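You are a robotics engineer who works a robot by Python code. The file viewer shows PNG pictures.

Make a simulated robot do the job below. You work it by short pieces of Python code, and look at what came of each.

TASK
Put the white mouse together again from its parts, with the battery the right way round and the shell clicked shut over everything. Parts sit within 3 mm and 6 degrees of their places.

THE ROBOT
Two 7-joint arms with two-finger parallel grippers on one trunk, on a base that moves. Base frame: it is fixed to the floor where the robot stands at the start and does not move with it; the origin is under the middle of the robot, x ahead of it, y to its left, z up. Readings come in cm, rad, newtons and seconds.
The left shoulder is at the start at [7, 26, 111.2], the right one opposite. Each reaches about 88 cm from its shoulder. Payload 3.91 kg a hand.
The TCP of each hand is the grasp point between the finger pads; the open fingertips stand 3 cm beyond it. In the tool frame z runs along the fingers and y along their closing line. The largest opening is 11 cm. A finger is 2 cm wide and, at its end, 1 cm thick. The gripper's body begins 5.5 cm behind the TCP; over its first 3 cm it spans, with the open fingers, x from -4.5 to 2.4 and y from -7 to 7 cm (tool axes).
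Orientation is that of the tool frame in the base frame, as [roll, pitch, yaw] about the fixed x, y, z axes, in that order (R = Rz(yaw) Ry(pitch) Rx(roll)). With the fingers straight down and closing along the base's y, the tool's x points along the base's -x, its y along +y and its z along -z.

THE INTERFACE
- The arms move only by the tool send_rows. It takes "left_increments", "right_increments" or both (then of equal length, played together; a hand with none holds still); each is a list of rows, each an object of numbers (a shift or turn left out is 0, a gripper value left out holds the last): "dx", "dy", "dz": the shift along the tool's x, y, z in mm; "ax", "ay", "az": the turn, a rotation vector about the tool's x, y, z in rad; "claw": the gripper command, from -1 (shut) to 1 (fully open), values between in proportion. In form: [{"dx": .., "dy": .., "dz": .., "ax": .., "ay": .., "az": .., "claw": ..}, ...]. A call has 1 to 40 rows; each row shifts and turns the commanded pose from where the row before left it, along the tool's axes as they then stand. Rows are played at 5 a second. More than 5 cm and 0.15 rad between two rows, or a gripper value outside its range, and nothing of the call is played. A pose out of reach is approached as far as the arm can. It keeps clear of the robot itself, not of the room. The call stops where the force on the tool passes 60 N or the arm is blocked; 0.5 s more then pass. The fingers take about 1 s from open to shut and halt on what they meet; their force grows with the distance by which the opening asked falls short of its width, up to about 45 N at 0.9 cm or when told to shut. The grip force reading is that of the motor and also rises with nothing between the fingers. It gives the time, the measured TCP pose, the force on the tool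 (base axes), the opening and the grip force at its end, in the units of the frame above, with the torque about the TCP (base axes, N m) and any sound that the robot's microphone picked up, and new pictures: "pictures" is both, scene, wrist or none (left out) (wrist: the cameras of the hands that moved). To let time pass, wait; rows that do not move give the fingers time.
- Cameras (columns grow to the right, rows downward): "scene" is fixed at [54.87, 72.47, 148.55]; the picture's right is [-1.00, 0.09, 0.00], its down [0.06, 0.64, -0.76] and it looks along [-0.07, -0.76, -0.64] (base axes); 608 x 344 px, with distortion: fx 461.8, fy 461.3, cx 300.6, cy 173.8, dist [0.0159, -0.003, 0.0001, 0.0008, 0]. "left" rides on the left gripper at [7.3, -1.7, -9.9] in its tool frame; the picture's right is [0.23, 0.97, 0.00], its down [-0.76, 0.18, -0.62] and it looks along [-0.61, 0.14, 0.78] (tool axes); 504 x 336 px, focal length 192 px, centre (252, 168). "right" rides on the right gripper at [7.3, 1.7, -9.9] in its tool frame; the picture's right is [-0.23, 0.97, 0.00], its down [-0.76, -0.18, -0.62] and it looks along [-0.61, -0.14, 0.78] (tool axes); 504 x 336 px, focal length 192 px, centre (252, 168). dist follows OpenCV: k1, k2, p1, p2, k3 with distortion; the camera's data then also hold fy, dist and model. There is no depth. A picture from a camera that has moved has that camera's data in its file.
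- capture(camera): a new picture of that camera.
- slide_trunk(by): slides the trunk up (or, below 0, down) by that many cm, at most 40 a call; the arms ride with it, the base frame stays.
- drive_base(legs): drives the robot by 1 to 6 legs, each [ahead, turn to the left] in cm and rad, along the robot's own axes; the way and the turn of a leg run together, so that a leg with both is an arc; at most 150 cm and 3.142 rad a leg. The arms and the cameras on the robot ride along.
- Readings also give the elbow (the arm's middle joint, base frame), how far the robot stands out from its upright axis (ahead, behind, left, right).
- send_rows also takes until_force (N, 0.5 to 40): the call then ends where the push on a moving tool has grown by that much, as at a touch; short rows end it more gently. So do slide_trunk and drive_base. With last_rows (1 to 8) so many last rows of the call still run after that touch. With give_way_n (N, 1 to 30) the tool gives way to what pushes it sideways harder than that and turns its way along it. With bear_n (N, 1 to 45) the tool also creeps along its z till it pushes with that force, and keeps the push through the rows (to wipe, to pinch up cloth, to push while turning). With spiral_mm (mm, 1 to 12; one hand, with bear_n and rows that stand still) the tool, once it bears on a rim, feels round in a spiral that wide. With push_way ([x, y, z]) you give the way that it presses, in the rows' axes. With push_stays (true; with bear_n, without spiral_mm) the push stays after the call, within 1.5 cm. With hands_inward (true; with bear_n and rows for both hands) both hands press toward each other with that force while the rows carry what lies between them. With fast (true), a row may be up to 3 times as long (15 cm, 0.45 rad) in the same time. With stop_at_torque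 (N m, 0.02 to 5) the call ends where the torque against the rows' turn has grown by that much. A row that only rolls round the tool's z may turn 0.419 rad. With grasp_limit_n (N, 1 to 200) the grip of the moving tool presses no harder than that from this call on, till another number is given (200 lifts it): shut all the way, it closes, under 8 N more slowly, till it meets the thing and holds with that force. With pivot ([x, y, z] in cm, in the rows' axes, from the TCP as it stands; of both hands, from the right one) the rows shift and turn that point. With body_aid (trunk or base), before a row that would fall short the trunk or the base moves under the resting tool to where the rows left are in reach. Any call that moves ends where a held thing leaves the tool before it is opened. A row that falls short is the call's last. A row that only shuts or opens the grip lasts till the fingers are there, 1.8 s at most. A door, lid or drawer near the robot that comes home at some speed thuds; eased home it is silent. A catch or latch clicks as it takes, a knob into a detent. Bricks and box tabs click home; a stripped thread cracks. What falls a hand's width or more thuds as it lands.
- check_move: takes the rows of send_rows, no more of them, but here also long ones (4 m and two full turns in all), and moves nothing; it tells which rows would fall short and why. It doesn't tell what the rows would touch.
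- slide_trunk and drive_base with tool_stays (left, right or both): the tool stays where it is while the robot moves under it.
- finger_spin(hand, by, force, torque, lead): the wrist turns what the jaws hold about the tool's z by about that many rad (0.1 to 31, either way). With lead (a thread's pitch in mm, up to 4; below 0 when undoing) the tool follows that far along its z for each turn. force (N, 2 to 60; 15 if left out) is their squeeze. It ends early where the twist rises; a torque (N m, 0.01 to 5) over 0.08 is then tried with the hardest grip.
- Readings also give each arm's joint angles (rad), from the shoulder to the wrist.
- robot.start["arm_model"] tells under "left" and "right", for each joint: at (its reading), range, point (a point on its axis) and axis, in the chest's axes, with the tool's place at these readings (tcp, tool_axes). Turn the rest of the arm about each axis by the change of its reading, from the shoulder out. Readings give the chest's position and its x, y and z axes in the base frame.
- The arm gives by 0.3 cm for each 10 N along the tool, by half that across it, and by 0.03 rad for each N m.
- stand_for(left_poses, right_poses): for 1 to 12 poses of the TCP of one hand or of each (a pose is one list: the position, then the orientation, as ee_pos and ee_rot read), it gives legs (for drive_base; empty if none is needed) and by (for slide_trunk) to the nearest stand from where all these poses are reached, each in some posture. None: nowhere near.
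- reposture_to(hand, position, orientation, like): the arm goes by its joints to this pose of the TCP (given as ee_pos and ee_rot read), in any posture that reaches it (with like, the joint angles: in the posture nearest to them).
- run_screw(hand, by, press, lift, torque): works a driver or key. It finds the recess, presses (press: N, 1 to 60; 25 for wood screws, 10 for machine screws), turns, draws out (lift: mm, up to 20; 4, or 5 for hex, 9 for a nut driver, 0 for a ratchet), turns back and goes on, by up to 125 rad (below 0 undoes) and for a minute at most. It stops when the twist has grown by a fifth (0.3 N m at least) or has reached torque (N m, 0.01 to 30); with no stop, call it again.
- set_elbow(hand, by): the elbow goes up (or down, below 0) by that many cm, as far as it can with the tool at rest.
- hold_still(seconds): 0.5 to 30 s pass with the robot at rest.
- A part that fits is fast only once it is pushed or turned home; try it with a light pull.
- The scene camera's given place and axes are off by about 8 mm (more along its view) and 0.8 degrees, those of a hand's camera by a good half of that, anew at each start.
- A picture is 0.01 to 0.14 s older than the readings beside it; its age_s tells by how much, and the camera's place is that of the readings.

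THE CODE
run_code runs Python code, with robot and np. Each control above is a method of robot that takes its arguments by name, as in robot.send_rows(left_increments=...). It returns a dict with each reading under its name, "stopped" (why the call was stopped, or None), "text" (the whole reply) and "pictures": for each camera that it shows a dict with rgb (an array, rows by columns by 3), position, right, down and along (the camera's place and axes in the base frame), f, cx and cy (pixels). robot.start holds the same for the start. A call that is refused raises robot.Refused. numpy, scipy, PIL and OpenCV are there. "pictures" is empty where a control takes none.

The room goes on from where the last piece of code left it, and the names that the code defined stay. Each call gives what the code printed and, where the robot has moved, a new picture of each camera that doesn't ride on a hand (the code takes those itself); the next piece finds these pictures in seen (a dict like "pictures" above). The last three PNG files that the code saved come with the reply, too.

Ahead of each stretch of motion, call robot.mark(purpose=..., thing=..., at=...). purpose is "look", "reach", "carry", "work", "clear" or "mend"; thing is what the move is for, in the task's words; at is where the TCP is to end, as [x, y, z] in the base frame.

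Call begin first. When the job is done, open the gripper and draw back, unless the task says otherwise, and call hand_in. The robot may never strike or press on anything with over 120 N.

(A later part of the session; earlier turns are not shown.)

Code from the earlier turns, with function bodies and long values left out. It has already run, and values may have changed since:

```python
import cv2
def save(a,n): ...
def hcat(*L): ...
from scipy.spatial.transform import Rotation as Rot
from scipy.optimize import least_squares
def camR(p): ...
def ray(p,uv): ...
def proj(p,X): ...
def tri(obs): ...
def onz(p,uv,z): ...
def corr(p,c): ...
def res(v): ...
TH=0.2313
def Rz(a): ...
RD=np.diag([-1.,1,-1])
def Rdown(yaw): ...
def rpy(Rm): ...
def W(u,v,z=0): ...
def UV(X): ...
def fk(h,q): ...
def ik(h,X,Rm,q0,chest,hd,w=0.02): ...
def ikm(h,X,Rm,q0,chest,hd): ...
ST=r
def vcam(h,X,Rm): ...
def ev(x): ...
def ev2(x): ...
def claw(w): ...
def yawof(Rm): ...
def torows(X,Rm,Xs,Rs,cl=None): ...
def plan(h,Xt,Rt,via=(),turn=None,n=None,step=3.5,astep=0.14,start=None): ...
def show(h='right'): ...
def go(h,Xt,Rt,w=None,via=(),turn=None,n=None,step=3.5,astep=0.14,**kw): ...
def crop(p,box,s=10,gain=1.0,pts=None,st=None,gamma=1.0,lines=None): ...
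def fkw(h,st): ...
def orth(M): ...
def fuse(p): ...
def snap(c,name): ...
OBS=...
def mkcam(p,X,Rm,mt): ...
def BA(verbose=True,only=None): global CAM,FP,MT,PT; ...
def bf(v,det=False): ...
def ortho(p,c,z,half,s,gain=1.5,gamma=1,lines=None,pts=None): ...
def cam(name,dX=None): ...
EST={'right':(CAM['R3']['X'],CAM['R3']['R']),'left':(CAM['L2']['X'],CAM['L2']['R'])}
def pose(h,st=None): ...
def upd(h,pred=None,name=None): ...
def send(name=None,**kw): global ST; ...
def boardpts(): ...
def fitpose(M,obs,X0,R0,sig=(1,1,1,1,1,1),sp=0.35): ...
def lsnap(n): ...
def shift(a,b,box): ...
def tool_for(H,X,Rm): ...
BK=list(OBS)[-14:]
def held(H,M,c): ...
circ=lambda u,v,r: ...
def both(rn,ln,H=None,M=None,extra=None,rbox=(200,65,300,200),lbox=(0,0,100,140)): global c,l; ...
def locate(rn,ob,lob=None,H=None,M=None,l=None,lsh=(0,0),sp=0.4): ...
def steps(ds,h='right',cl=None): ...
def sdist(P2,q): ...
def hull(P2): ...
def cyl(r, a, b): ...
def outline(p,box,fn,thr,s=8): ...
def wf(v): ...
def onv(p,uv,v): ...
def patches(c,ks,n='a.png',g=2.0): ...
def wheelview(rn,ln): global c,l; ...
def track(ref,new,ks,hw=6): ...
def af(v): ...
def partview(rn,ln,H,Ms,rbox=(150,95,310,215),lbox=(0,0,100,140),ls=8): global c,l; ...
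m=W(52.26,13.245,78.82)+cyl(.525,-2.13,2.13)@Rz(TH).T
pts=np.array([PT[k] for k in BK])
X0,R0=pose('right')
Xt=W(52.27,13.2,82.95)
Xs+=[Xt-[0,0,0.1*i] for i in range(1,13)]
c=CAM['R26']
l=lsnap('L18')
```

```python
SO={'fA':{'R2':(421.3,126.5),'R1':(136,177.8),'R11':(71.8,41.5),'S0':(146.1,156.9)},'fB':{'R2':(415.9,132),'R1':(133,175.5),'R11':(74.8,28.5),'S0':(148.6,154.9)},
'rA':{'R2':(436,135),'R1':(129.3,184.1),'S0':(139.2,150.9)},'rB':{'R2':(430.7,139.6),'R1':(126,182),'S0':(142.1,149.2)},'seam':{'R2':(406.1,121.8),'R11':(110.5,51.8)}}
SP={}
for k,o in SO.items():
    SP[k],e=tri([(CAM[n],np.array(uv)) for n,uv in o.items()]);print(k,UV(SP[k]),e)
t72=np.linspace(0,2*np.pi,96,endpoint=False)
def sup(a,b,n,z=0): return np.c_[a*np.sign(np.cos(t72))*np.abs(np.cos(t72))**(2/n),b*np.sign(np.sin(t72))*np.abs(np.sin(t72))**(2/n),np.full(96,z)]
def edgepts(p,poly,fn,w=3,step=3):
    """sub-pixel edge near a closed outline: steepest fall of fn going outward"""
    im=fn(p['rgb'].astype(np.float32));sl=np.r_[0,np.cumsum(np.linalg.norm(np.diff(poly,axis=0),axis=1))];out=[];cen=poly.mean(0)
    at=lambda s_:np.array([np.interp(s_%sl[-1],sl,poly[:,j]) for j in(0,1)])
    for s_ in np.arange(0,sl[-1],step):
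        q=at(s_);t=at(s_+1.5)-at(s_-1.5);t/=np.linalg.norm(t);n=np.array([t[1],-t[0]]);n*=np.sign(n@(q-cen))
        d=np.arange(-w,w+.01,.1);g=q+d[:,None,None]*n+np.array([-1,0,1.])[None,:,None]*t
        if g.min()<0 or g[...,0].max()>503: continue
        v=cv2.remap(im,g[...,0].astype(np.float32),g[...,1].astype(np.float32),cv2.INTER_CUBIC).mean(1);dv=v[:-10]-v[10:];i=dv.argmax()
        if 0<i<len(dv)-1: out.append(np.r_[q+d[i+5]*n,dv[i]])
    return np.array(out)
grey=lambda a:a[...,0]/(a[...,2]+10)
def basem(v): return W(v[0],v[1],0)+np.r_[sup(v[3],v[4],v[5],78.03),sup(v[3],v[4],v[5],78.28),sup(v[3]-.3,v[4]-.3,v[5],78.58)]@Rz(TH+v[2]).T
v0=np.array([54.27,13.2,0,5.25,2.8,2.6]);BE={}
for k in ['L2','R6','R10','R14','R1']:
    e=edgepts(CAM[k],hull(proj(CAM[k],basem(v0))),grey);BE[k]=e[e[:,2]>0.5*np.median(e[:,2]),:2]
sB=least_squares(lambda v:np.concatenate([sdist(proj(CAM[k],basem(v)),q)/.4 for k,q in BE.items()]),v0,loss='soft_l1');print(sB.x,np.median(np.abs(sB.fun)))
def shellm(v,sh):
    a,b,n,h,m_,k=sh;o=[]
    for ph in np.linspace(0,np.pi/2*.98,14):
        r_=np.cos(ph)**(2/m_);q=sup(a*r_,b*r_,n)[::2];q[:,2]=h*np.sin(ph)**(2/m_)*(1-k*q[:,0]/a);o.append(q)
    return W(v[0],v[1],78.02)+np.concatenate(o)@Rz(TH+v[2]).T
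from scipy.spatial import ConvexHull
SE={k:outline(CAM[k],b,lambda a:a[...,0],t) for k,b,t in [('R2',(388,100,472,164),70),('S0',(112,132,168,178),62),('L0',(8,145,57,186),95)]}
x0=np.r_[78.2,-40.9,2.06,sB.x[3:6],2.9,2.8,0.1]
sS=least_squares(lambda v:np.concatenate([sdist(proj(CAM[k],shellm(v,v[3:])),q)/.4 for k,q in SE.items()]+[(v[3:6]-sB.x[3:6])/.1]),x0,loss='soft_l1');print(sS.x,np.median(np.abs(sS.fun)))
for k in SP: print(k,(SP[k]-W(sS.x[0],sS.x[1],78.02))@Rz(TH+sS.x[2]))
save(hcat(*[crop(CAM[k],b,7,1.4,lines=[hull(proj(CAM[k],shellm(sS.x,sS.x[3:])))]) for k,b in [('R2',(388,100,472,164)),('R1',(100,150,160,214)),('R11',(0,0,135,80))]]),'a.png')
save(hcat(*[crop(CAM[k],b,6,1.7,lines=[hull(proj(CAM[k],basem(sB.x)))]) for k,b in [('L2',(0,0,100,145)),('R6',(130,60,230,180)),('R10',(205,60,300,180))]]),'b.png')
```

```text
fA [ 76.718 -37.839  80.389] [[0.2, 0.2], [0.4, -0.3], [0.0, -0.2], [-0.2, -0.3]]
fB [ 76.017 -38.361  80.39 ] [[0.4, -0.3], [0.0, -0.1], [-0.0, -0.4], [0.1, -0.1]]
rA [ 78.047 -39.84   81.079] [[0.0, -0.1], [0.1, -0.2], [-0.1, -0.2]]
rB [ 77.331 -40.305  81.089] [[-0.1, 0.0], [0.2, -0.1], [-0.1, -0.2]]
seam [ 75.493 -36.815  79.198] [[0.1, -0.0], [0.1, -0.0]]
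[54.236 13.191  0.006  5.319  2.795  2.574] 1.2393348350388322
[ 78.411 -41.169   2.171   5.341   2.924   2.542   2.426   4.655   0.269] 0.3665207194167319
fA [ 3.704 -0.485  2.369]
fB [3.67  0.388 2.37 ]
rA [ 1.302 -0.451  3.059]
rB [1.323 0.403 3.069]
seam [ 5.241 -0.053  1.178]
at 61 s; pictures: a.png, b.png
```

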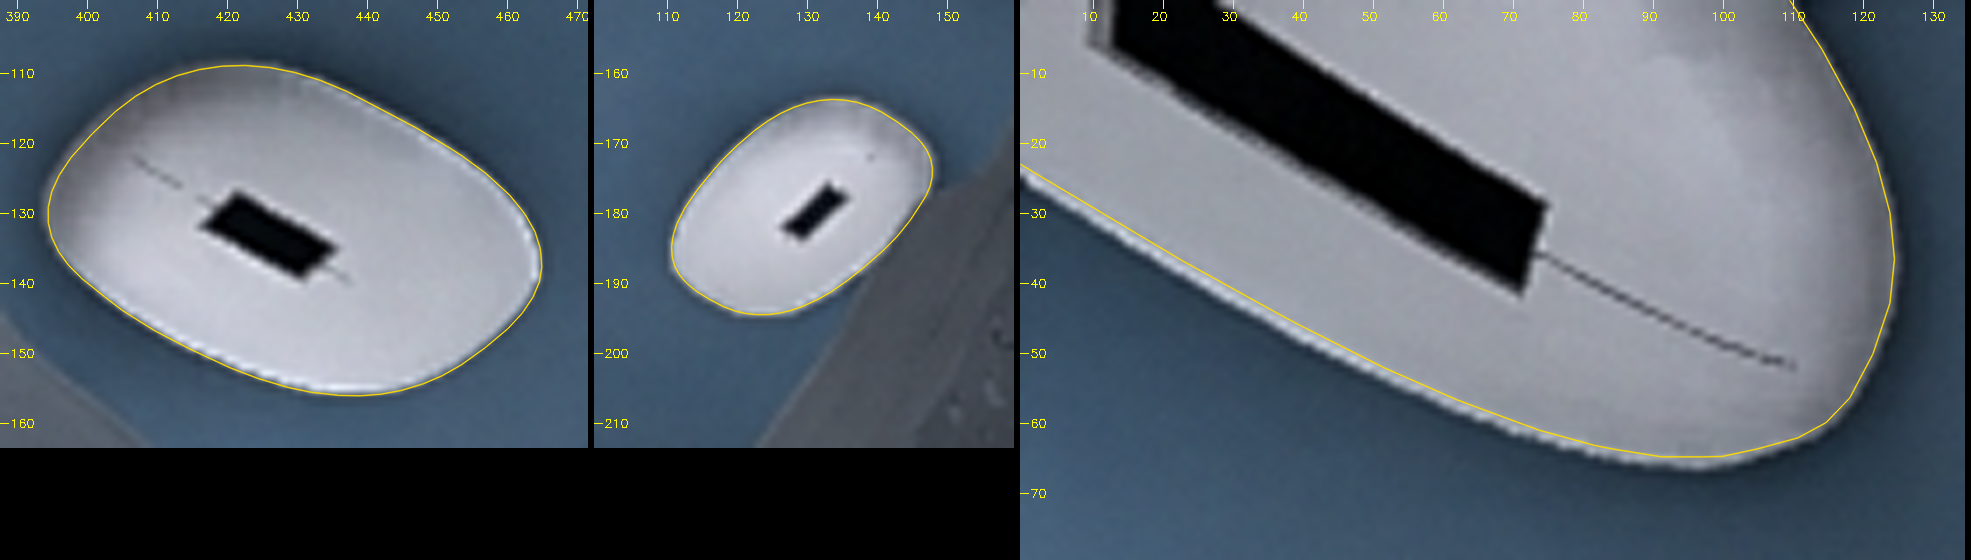

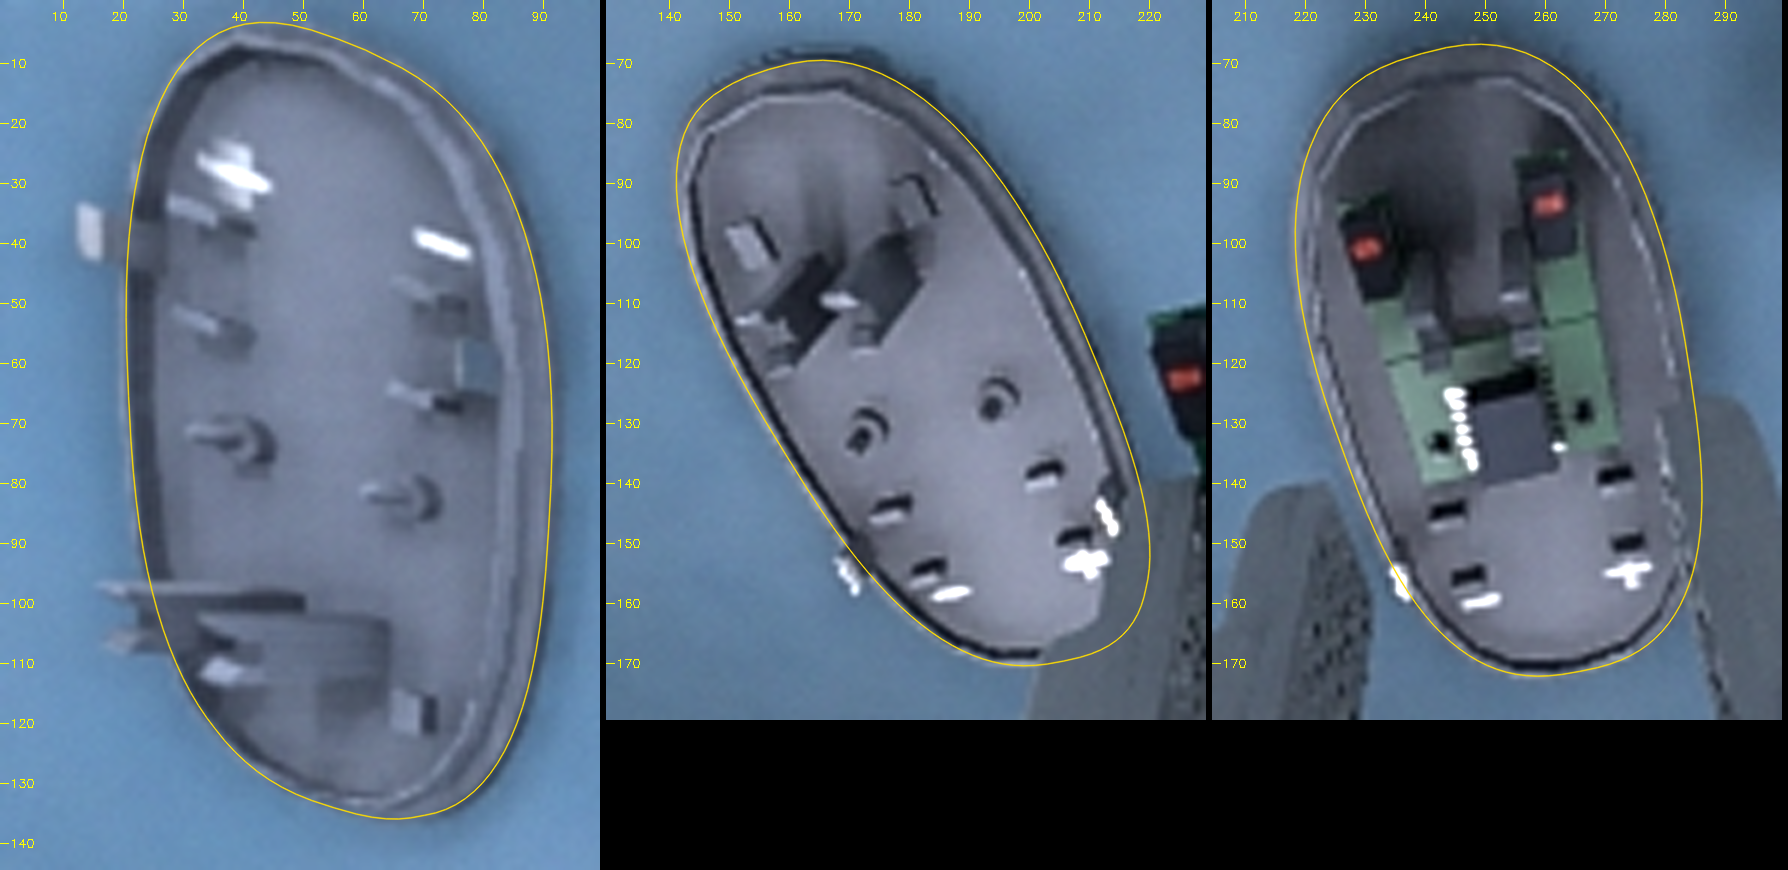

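```python
Xsh=W(78.43,-41.14,78.02);ysh=TH+2.171
X0,R0=pose('right');Xt=Xsh+[0,0,7.3];Rt=Rdown(ysh)
Xs,Rs=plan('right',Xt,Rt,via=[X0+W(0,-3,4),Xt+[0,0,5]]);rows=torows(X0,R0,Xs,Rs)
print(len(rows),robot.check_move(right_increments=rows)['text'])
q=np.array(ST['right_joint angles'])
for x,r_ in zip(Xs,Rs): q,e,el=ik('right',x,r_,q,np.array(ST['chest position']),0.403)
print(q,e,UV(el))
print([UV(onz(CAM['R0'],uv,0)) for uv in [(125,0),(165,52),(232,146)]])
```

```text
20 every row is in reach
[ 1.99   0.911 -2.329  1.478 -1.174  0.289  0.1  ] 1.3769132931439104e-06 [ 57.071 -49.032 119.459]
[array([ -5.518, -66.739,   0.   ]), array([ 18.179, -64.85 ,   0.   ]), array([ 83.222, -62.855,   0.   ])]
at 61 s; pictures: scene
```

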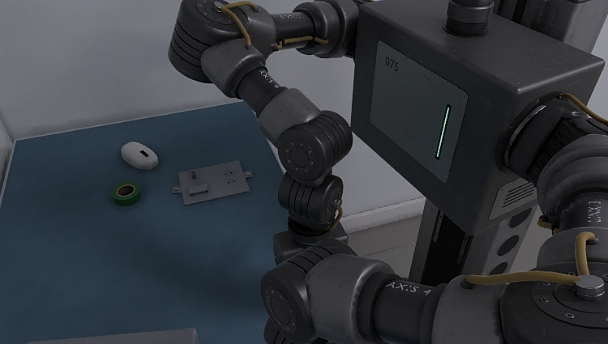

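```python
robot.mark(purpose="reach",thing="shell",at=list(map(float,Xsh+[0,0,3.3])))
send(right_increments=rows,name='R27')
c=CAM['R27'];SM=(shellm(sS.x,sS.x[3:])-W(sS.x[0],sS.x[1],78.02))@Rz(TH+sS.x[2])
save(crop(c,(0,0,504,336),3,1.3,pts=proj(c,np.array([PT[k] for k in list(OBS)[:10]]))),'a.png')
save(crop(c,(190,50,320,190),8,1.3,pts=proj(c,np.array(list(SP.values()))),lines=[hull(proj(c,Xsh+SM@Rz(ysh).T))]),'b.png')
```

```text
>> right joints allow a turn about the tool's z of: [2.967, -3.142]
  fused-pred [-0.077 -0.069 -0.008] [-0.004 -0.     0.001]
right uvz [ 78.353 -41.209  85.312] yaw-TH 2.1719 z-axis [ 0.    -0.004 -1.   ] F [ 0.343 -0.286  0.5  ] T [-0.034  0.029  0.   ] open 7.97 grip 0.1 
  q [1.965, 0.932, -2.271, 1.482, -1.216, 0.26, 0.087] elbow [ 56.71  -49.293 118.51 ] chest z 111.24 stopped None
at 65 s; pictures: scene, a.png, b.png
```

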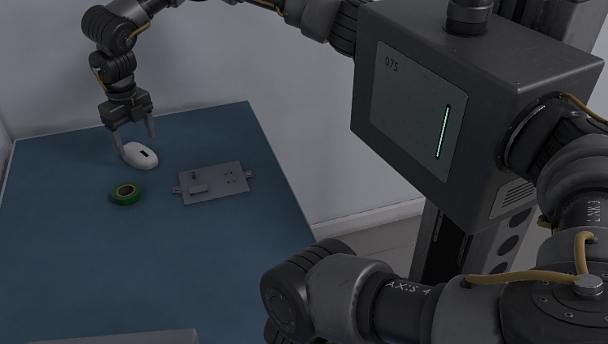

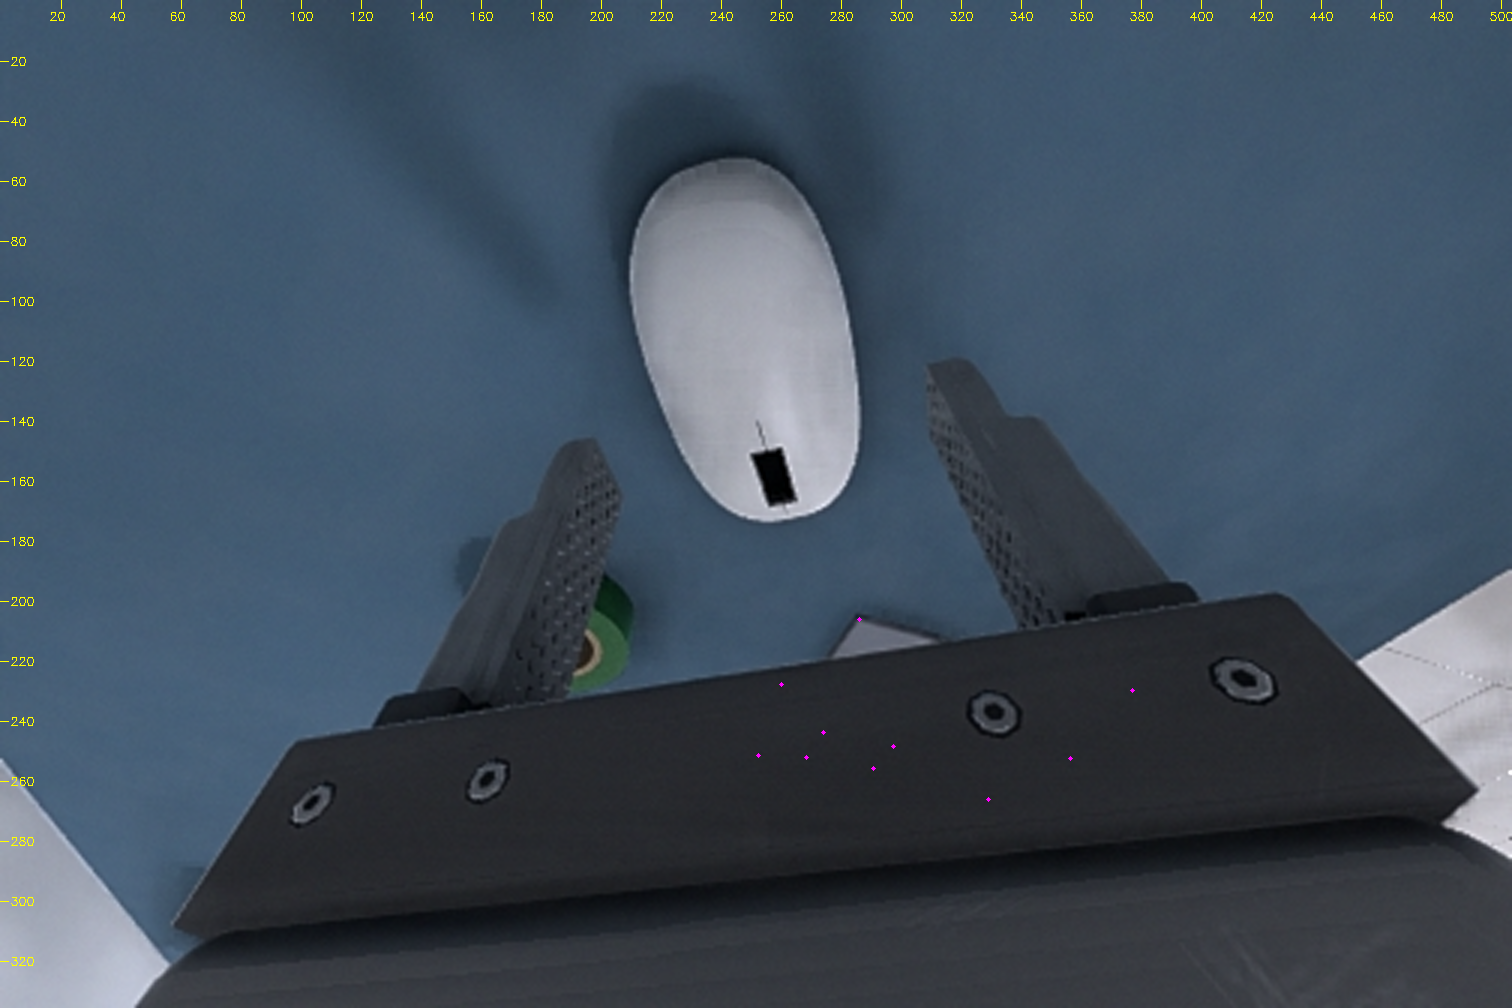

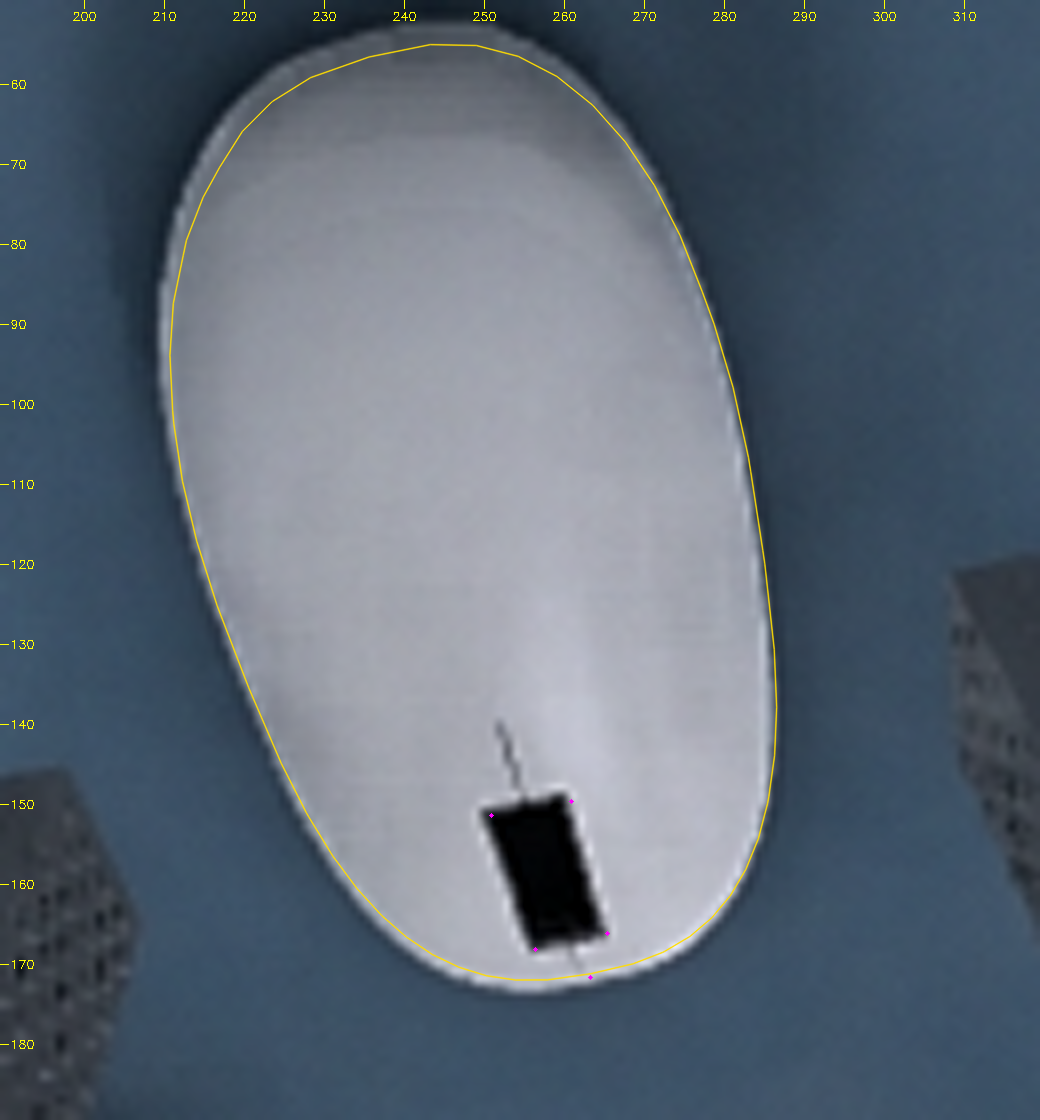

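```python
for k,uv in {'rA':(249.5,150.6),'rB':(260.6,148.6),'fA':(255.75,168.75),'fB':(265.75,166.75)}.items(): SO[k]['R27']=uv
SO['seamr']={'R2':(437.8,140),'R27':(251.75,139.5)};SO['rA']['R11']=(9.3,6,2)
OBS.update(SO);OBS['trayD']['R27']=(285.7,206.3,2)
old=dict(CAM);oldPT=dict(PT);BA(only=list(SO)+['plus','minus','bossm','bossp','forkmf','forkpf']);CAM={**old,**CAM};PT={**oldPT,**PT}
def sup(a,b,n,z=0,e=0):
    x=np.sign(np.cos(t72))*np.abs(np.cos(t72))**(2/n);y=np.sign(np.sin(t72))*np.abs(np.sin(t72))**(2/n)
    return np.c_[a*x,b*y*(1+e*x),np.full(96,z)]
def shelll(sh):
    a,b,n,e,hs,h,m_,x0=sh;o=[sup(a,b,n,0,e)]
    for ph in np.linspace(0,np.pi/2*.97,16):
        r_=np.cos(ph)**(2/m_);q=sup(a*r_,b*r_,n,hs+(h-hs)*np.sin(ph)**(2/m_),e);q[:,0]+=x0*(1-r_);o.append(q)
    return np.concatenate(o)
def shellm(v): return W(v[0],v[1],78.02)+shelll(v[3:])@Rz(TH+v[2]).T
x0=np.r_[78.45,-41.2,2.171,5.45,2.92,2.55,0,1.0,3.3,2.2,-0.8];lum=lambda a:a[...,0]
for it in range(2):
    SE={}
    for k in ['R27','R11','R2','R1','S0','L0']:
        e=edgepts(CAM[k],hull(proj(CAM[k],shellm(x0))),lum,w=4 if it==0 else 2.5,step=4);SE[k]=e[e[:,2]>12,:2]
    def fS(v):
        M=shellm(v);loc={k:(PT[k]-W(v[0],v[1],78.02))@Rz(TH+v[2]) for k in SO}
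        return np.concatenate([sdist(proj(CAM[k],M),q)/.4 for k,q in SE.items()]+[np.array([loc['fA'][1]+loc['fB'][1],loc['rA'][1]+loc['rB'][1]])/.04])
    sS=least_squares(fS,x0,loss='soft_l1');x0=sS.x;print(sS.x,np.median(np.abs(sS.fun)))
Xsh=W(x0[0],x0[1],78.02);ysh=TH+x0[2];SM=shelll(x0[3:]);SL={k:(PT[k]-Xsh)@Rz(ysh) for k in SO};print(SL)
save(hcat(*[crop(CAM[k],b,7,1.4,pts=SE[k],lines=[hull(proj(CAM[k],shellm(x0)))]) for k,b in [('R2',(388,100,472,164)),('R27',(200,45,295,180)),('R11',(30,0,135,80))]]),'a.png')
c=CAM['R27'];EST['right']=(c['X'],c['R'])
```

```text
rms 0.5753356081383041 
 [[-0.252  0.073  0.663  0.012  0.004  0.009]
 [ 0.063 -0.181  0.571  0.004  0.003  0.008]
 [ 0.785  0.162 -0.642  0.009 -0.002  0.002]] sd right [0.038 0.026 0.058 0.002 0.001 0.001] finger [0.965 0.058 2.986]
L0 [-0.013  0.021  0.017  0.     0.001  0.   ] tcp [ 55.833  13.906 108.637]
L2 [-0.015 -0.013 -0.002 -0.     0.    -0.   ] tcp [54.34  31.24  85.666]
R0 [-0.014 -0.006  0.013  0.     0.     0.   ] tcp [ 31.627 -22.36  106.184]
R1 [-0.008  0.004  0.058  0.001  0.001 -0.   ] tcp [ 55.46   -8.768 106.214]
R10 [ 0.025 -0.053 -0.027 -0.    -0.    -0.   ] tcp [55.15  13.165 85.452]
R11 [ 0.051  0.029 -0.024  0.    -0.    -0.   ] tcp [ 67.007 -29.065  85.494]
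R14 [ 0.078 -0.015 -0.018 -0.    -0.    -0.   ] tcp [56.582 13.044 84.756]
R2 [-0.024  0.011  0.001 -0.    -0.     0.   ] tcp [ 58.581 -20.374  96.725]
R27 [-0.02  -0.011 -0.007 -0.     0.    -0.   ] tcp [ 78.33  -41.215  85.305]
R3 [-0.052  0.04   0.013  0.     0.    -0.   ] tcp [ 59.16  -24.077  86.929]
R4 [ 0.059  0.014 -0.008  0.    -0.    -0.   ] tcp [ 59.06  -23.84   81.688]
R6 [-0.042 -0.029 -0.012 -0.     0.     0.   ] tcp [53.813  6.369 86.222]
[-0.102 -0.235  0.166  0.178  0.188  0.264 -0.282 -1.008  0.144  0.5    0.198 -0.025] [ 0.108  0.255  0.022 -0.247 -0.056 -0.42  -0.176  0.502]
plus [50.956 11.9   78.328] [0.036 0.031 0.074] {'S0': [-0.3, -0.2], 'L0': [-0.0, -0.3], 'R0': [-0.3, 0.1], 'L2': [0.0, 0.2], 'R1': [-0.1, 0.3], 'R6': [-0.2, 0.3], 'R14': [0.3, 0.0], 'R10': [-0.1, -0.0]}
minus [50.901 14.55  78.291] [0.037 0.032 0.074] {'S0': [-0.3, -0.0], 'L0': [0.0, -0.1], 'R0': [0.2, -0.3], 'L2': [-0.1, 0.0], 'R1': [-0.0, -0.2], 'R6': [-0.1, -0.0], 'R14': [-0.3, -0.2], 'R10': [-0.1, 0.1]}
bossm [54.375 12.053 78.53 ] [0.041 0.038 0.08 ] {'L2': [-0.0, -0.1], 'R1': [0.1, 0.4], 'L0': [0.4, -0.7], 'R6': [-0.0, -0.1]}
bossp [54.381 14.341 78.546] [0.041 0.038 0.079] {'L2': [-0.0, 0.1], 'R1': [0.4, 0.2], 'L0': [0.1, -0.2], 'R6': [0.1, 0.0]}
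forkmf [57.048 12.572 80.598] [0.035 0.032 0.074] {'L2': [0.1, -0.3], 'R1': [0.1, 0.4], 'L0': [-0.0, 0.0], 'R6': [-0.1, -0.2], 'R10': [0.1, 0.1]}
forkpf [57.059 13.853 80.571] [0.035 0.032 0.073] {'L2': [-0.0, 0.4], 'R1': [0.1, 0.1], 'L0': [0.2, 0.0], 'R0': [0.1, -0.0], 'R6': [0.6, 0.2], 'R10': [-0.1, -0.1]}
fA [ 76.723 -37.81   80.42 ] [0.046 0.042 0.078] {'R2': [-0.1, 0.1], 'R1': [0.4, -0.3], 'R11': [-0.1, 0.2], 'S0': [-0.0, -0.1], 'R27': [0.2, -0.2]}
fB [ 75.98  -38.332  80.45 ] [0.046 0.042 0.078] {'R2': [0.0, -0.1], 'R1': [-0.1, -0.1], 'R11': [0.0, -0.1], 'S0': [0.4, -0.0], 'R27': [-0.3, 0.2]}
rA [ 78.149 -39.898  81.095] [0.048 0.046 0.078] {'R2': [0.5, 0.0], 'R1': [-0.0, 0.1], 'S0': [-0.4, -0.1], 'R27': [0.2, 0.0], 'R11': [0.8, -0.4]}
rB [ 77.377 -40.381  81.071] [0.05  0.051 0.083] {'R2': [-0.2, 0.2], 'R1': [-0.1, -0.1], 'S0': [-0.2, -0.0], 'R27': [-0.2, 0.0]}
seam [ 75.506 -36.805  79.206] [0.07  0.044 0.116] {'R2': [-0.2, -0.0], 'R11': [-0.1, 0.0]}
seamr [ 78.341 -40.949  81.072] [0.052 0.057 0.092] {'R2': [0.3, -0.4], 'R27': [0.3, -0.0]}
[ 78.494 -41.189   2.172   5.434   2.947   2.593  -0.005  -0.066   2.913   3.39   -2.478] 0.2795394302470555
[ 78.495 -41.19    2.172   5.435   2.945   2.594  -0.006  -0.066   2.915   3.384  -2.478] 0.26720367083363783
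{'fA': array([ 3.789, -0.451,  2.4  ]), 'fB': array([3.779, 0.457, 2.43 ]), 'rA': array([ 1.261, -0.446,  3.075]), 'rB': array([1.299, 0.464, 3.051]), 'seam': array([ 5.306, -0.016,  1.186]), 'seamr': array([ 0.285, -0.01 ,  3.052])}
at 65 s; pictures: none, as the robot has not moved
```

```python
Xg=Xsh+[0,0,3.33]
Xs,Rs=plan('right',Xg,Rdown(ysh),via=[Xg+[0,0,2.2]],step=1.2)
send(right_increments=torows(*pose('right'),Xs,Rs,[claw(7.2)]*len(Xs))+[dict(claw=-1),dict(claw=-1)],grasp_limit_n=25,name='R28')
c=CAM['R28']
save(crop(c,(175,45,335,215),7,1.3,pts=proj(c,np.array([PT[k] for k in SO])),lines=[hull(proj(c,Xsh+SM@Rz(ysh).T))]),'s28.png')
```

```text
>> left_mean force: [0.15, 0.2, 0.21]
>> right_mean force: [-0.02, -0.12, 0.19]
>> right joints allow a turn about the tool's z of: [2.967, -3.142]
  fused-pred [0.153 0.13  0.01 ] [ 0.006 -0.003 -0.001]
right uvz [ 78.647 -41.06   81.36 ] yaw-TH 2.1716 z-axis [ 0.003  0.006 -1.   ] F [-1.89  -0.171  1.5  ] T [ 0.01  -0.002  0.03 ] open 5.7 grip 22.1 
  q [1.833, 0.937, -2.194, 1.436, -1.176, 0.208, 0.065] elbow [ 57.698 -49.505 115.95 ] chest z 111.35 stopped None
at 68 s; pictures: scene, s28.png
```

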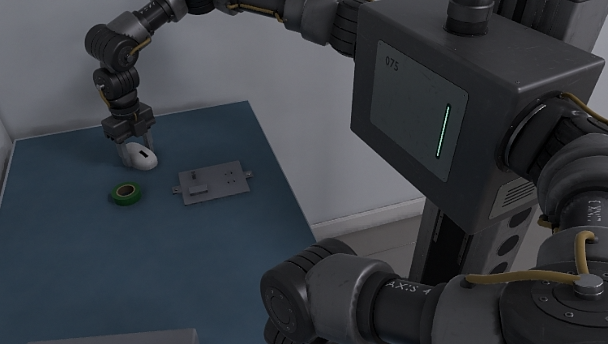

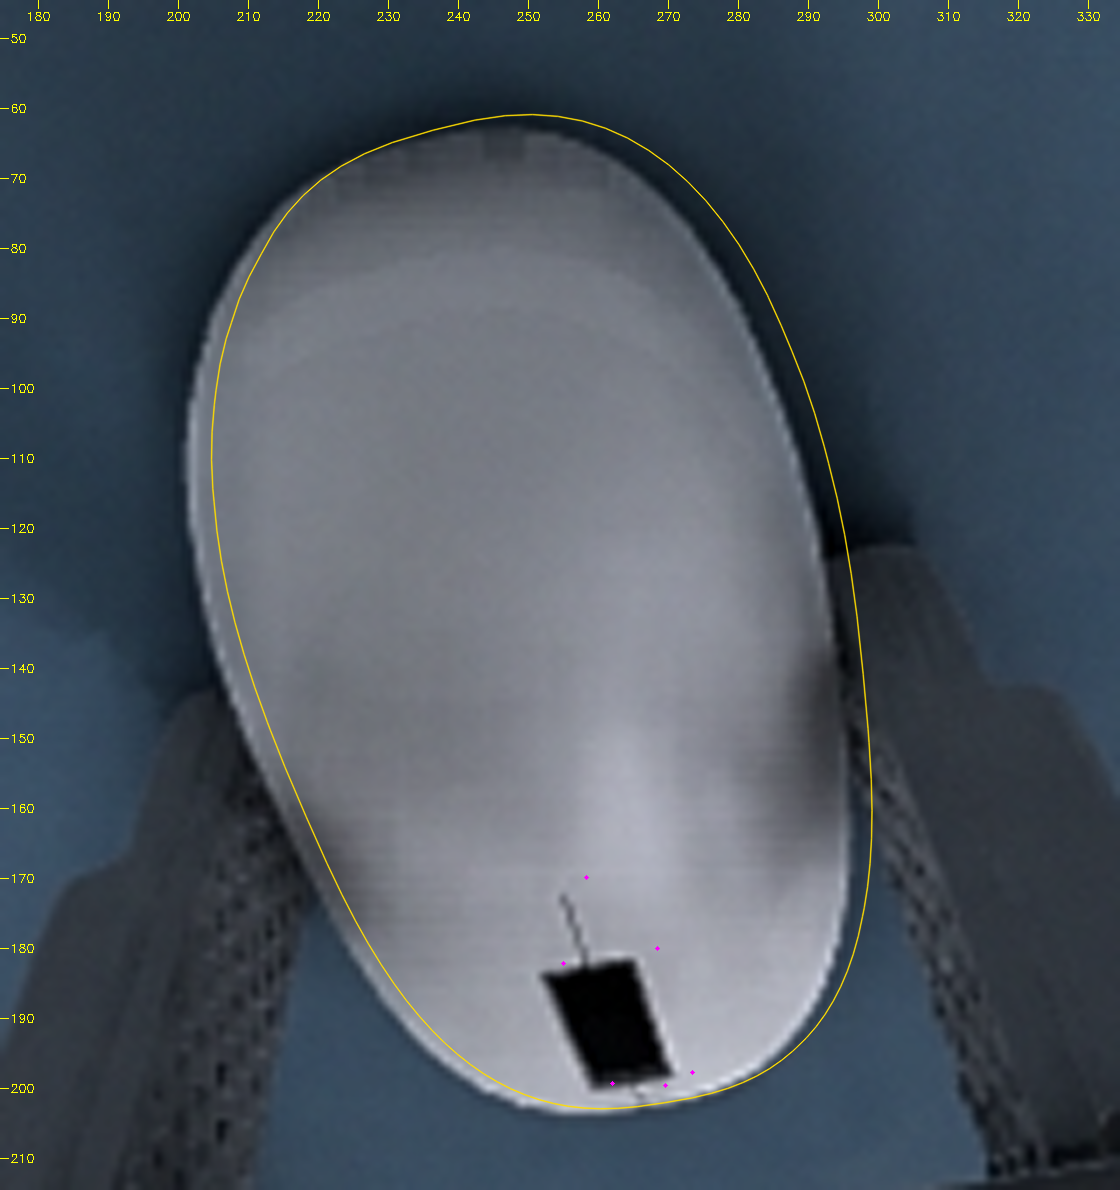

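```python
def shell_in_hand(c,H0,slot,prior=(1,.03,.06,.006,.006,.02)):
    tcam=mkcam(c,np.zeros(3),np.eye(3),MT['right'])
    def un(v): return H0[0]+v[:3],Rot.from_rotvec(v[3:6]).as_matrix()@H0[1]
    v=np.zeros(7)
    for it in range(2):
        X,Rm=un(v);e=edgepts(tcam,hull(proj(tcam,X+SM@Rm.T)),lum,w=4-1.5*it,step=4);e=e[e[:,2]>12,:2]
        def f(v):
            X,Rm=un(v);return np.r_[(sdist(proj(tcam,X+SM@Rm.T),e)-v[6])/.8,(proj(tcam,X+np.array([SL[k] for k in slot])@Rm.T)-np.array(list(slot.values()))).ravel()/.4,v[:6]/prior]
        s_=least_squares(f,v,loss='soft_l1');v=s_.x
    print('in hand',un(v)[0],v[3:],np.median(np.abs(s_.fun)));return un(v)
slot28={'rA':(251.6,183.5),'rB':(265.3,181.6),'fA':(259,200.2),'fB':(270.8,198.3),'seamr':(254.6,172)}
print(c['R'].T@(Xsh-c['X']),Rot.from_matrix(c['R'].T@Rz(ysh)@RD).as_rotvec())
Hs=shell_in_hand(c,(np.array([0,0,3.33]),c['R'].T@Rz(ysh)),slot28)
X0,R0=pose('right');Xt,Rt=tool_for(Hs,W(54.25,13.2,82.1),Rz(TH))
X1=[X0+[0,0,z] for z in(0.3,1.1,2.3)]
Xs,Rs=plan('right',Xt,Rt,via=[X1[-1]+[0,0,7],W(62,-15,90),Xt+W(0,-2,5)],start=(X1[-1],R0),turn=4.1)
rows=torows(X0,R0,X1+Xs,[R0]*3+Rs);print(len(rows),robot.check_move(right_increments=rows)['text'])
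for x,r_ in list(zip(Xs,Rs))[::2]: print(UV(x),round(yawof(r_)-TH,2),UV(x+r_@[10,1.7,-10]))
```

```text
[0.03  0.219 3.339] [-0.006  0.003 -0.001]
in hand [-0.01  -0.011  3.308] [-0.002  0.006 -0.003 -0.098] 0.11404220020463889
35 every row is in reach
[ 78.585 -40.961  84.34 ] 2.22 [ 83.223 -50.025  94.301]
[ 77.25  -38.769  86.532] 2.45 [ 83.821 -46.552  96.489]
[ 75.259 -35.337  87.753] 2.72 [ 83.692 -41.056  97.706]
[ 73.269 -31.758  88.466] -3.29 [ 82.939 -34.984  98.414]
[ 71.32  -28.115  88.931] -3.02 [ 81.506 -28.606  98.876]
[ 69.419 -24.43   89.242] -2.74 [ 79.363 -22.148  99.183]
[ 67.568 -20.712  89.443] -2.47 [ 76.528 -15.825  99.379]
[ 65.769 -16.966  89.555] -2.19 [73.076 -9.834 99.487]
[ 64.024 -13.192  89.59 ] -1.92 [69.132 -4.347 99.517]
[62.334 -9.393 89.551] -1.65 [64.862  0.508 99.474]
[60.705 -5.569 89.434] -1.37 [60.461  4.65  99.353]
[59.143 -1.722 89.226] -1.1 [56.143  8.055 99.141]
[57.657  2.147 88.899] -0.83 [52.123 10.753 98.81 ]
[56.266  6.032 88.391] -0.55 [48.609 12.823 98.297]
[55.019  9.901 87.529] -0.28 [45.807 14.37  97.431]
[54.254 12.864 85.985] -0.05 [44.266 15.134 95.884]
at 68 s; pictures: scene
```

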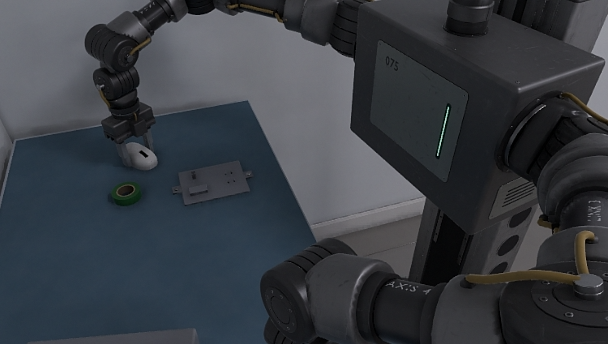

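```python
robot.mark(purpose="carry",thing="shell",at=list(map(float,W(54.22,13.2,81.6))))
send(right_increments=rows,name='R29')
def bm(): return basem(sB.x)
def shellview(rn,ln,fn):
    global c,l
    c=CAM[rn];l=lsnap(ln);M=c['X']+(Hs[0]+SM@Hs[1].T)@c['R'].T;p=held(Hs,SL,c)
    print('shell',UV(c['X']+c['R']@Hs[0]),Rot.from_matrix(Rz(-TH)@c['R']@Hs[1]).as_euler('xyz'))
    save(hcat(crop(c,(185,35,315,215),6,1.4,pts=proj(c,p),lines=[hull(proj(c,M)),hull(proj(c,bm()))]),crop(l,(0,0,100,155),7,1.4,pts=proj(l,p),lines=[hull(proj(l,M)),hull(proj(l,bm()))])),fn)
shellview('R29','L19','s29.png')
save(hcat(crop(c,(200,40,290,100),11,1.8),crop(l,(0,0,100,155),7,1.4)),'s29b.png')
```

```text
>> right joints allow a turn about the tool's z of: [5.585, -0.524]
  fused-pred [-0.202 -0.229  0.118] [-0.002  0.003 -0.002]
right uvz [54.009 13.008 85.526] yaw-TH -0.0051 z-axis [ 0.006 -0.009 -1.   ] F [-0.321  0.384 -0.1  ] T [0.   0.   0.04] open 5.7 grip 21.2 
  q [1.948, -0.26, -1.969, 1.82, -1.016, 0.237, -2.464] elbow [ 60.114  -6.966 123.48 ] chest z 111.36 stopped None
left shift [-0.12  0.01 -0.06]
shell [54.038 12.966 82.218] [-0.002  0.003 -0.002]
at 76 s; pictures: scene, s29.png, s29b.png
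```

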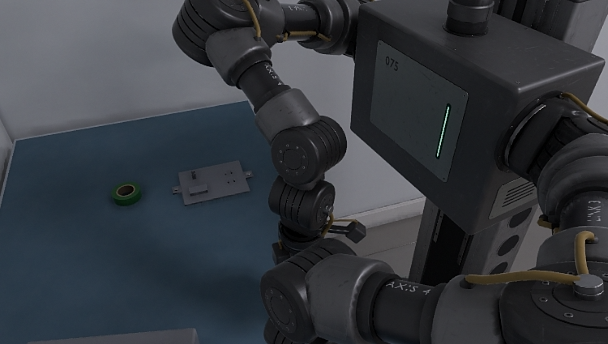

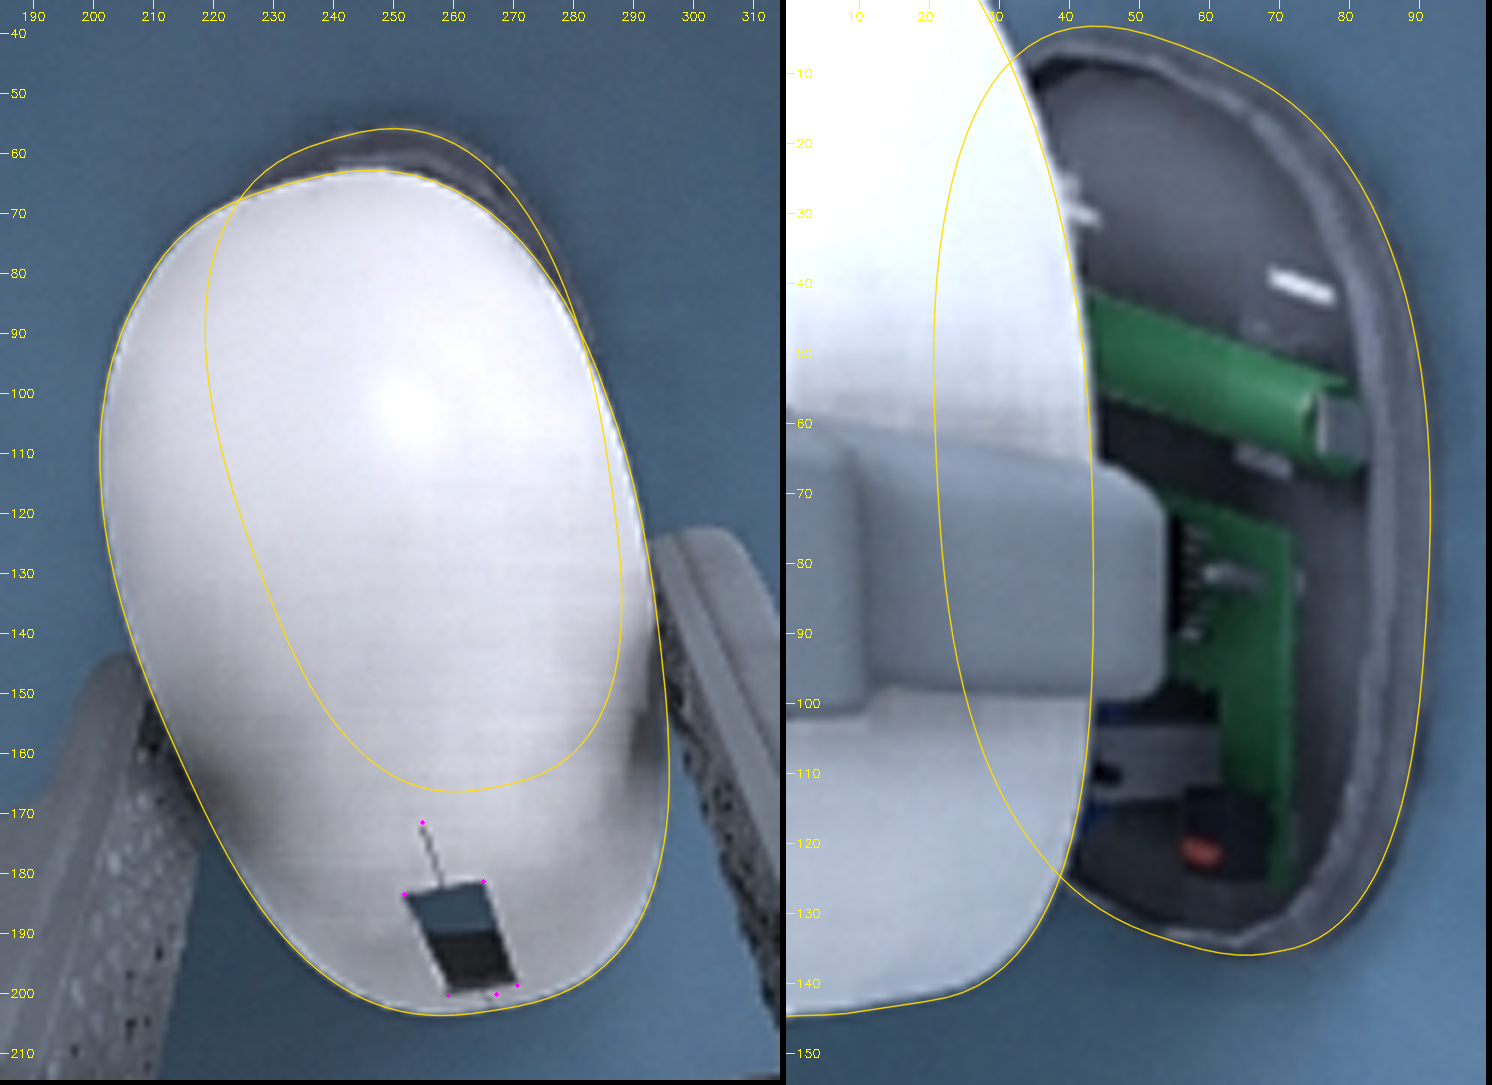

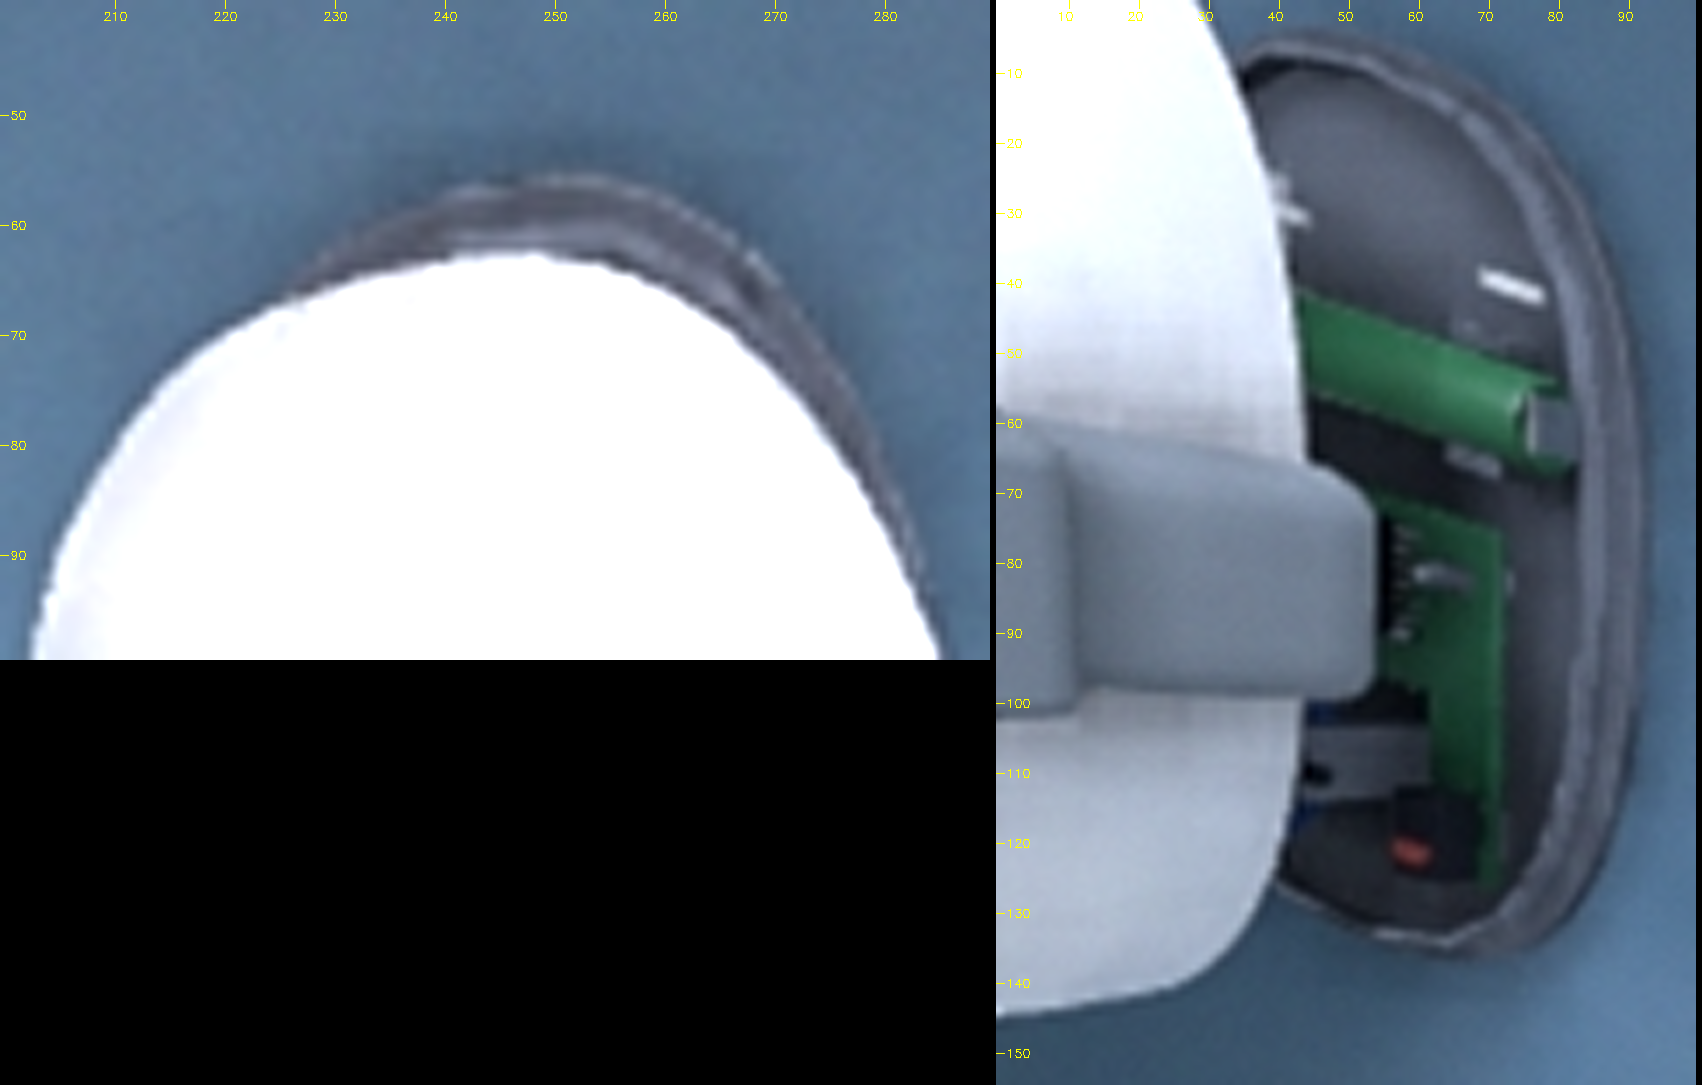

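```python
rim=[np.r_[q,q[:1]] for q in [sup(4.97,2.49,2.59)[:,:2]+[54.23,13.2]]]
out=[np.r_[q,q[:1]] for q in [sup(5.41,2.92,2.59)[:,:2]+[54.23,13.2]]]
a=hcat(*[ortho(CAM[k],(54.23,13.2),78.60,(5.8,3.3),70,1.9,pts=rim[0]) for k in ('L2','R6','R10','R18')])
b=hcat(*[ortho(CAM[k],(54.23,13.2),78.03,(5.8,3.3),70,1.9,pts=out[0]) for k in ('L2','R6','R10','R18')])
save(a,'o1.png');save(b,'o2.png')
```

```text
at 76 s; pictures: o1.png, o2.png
```

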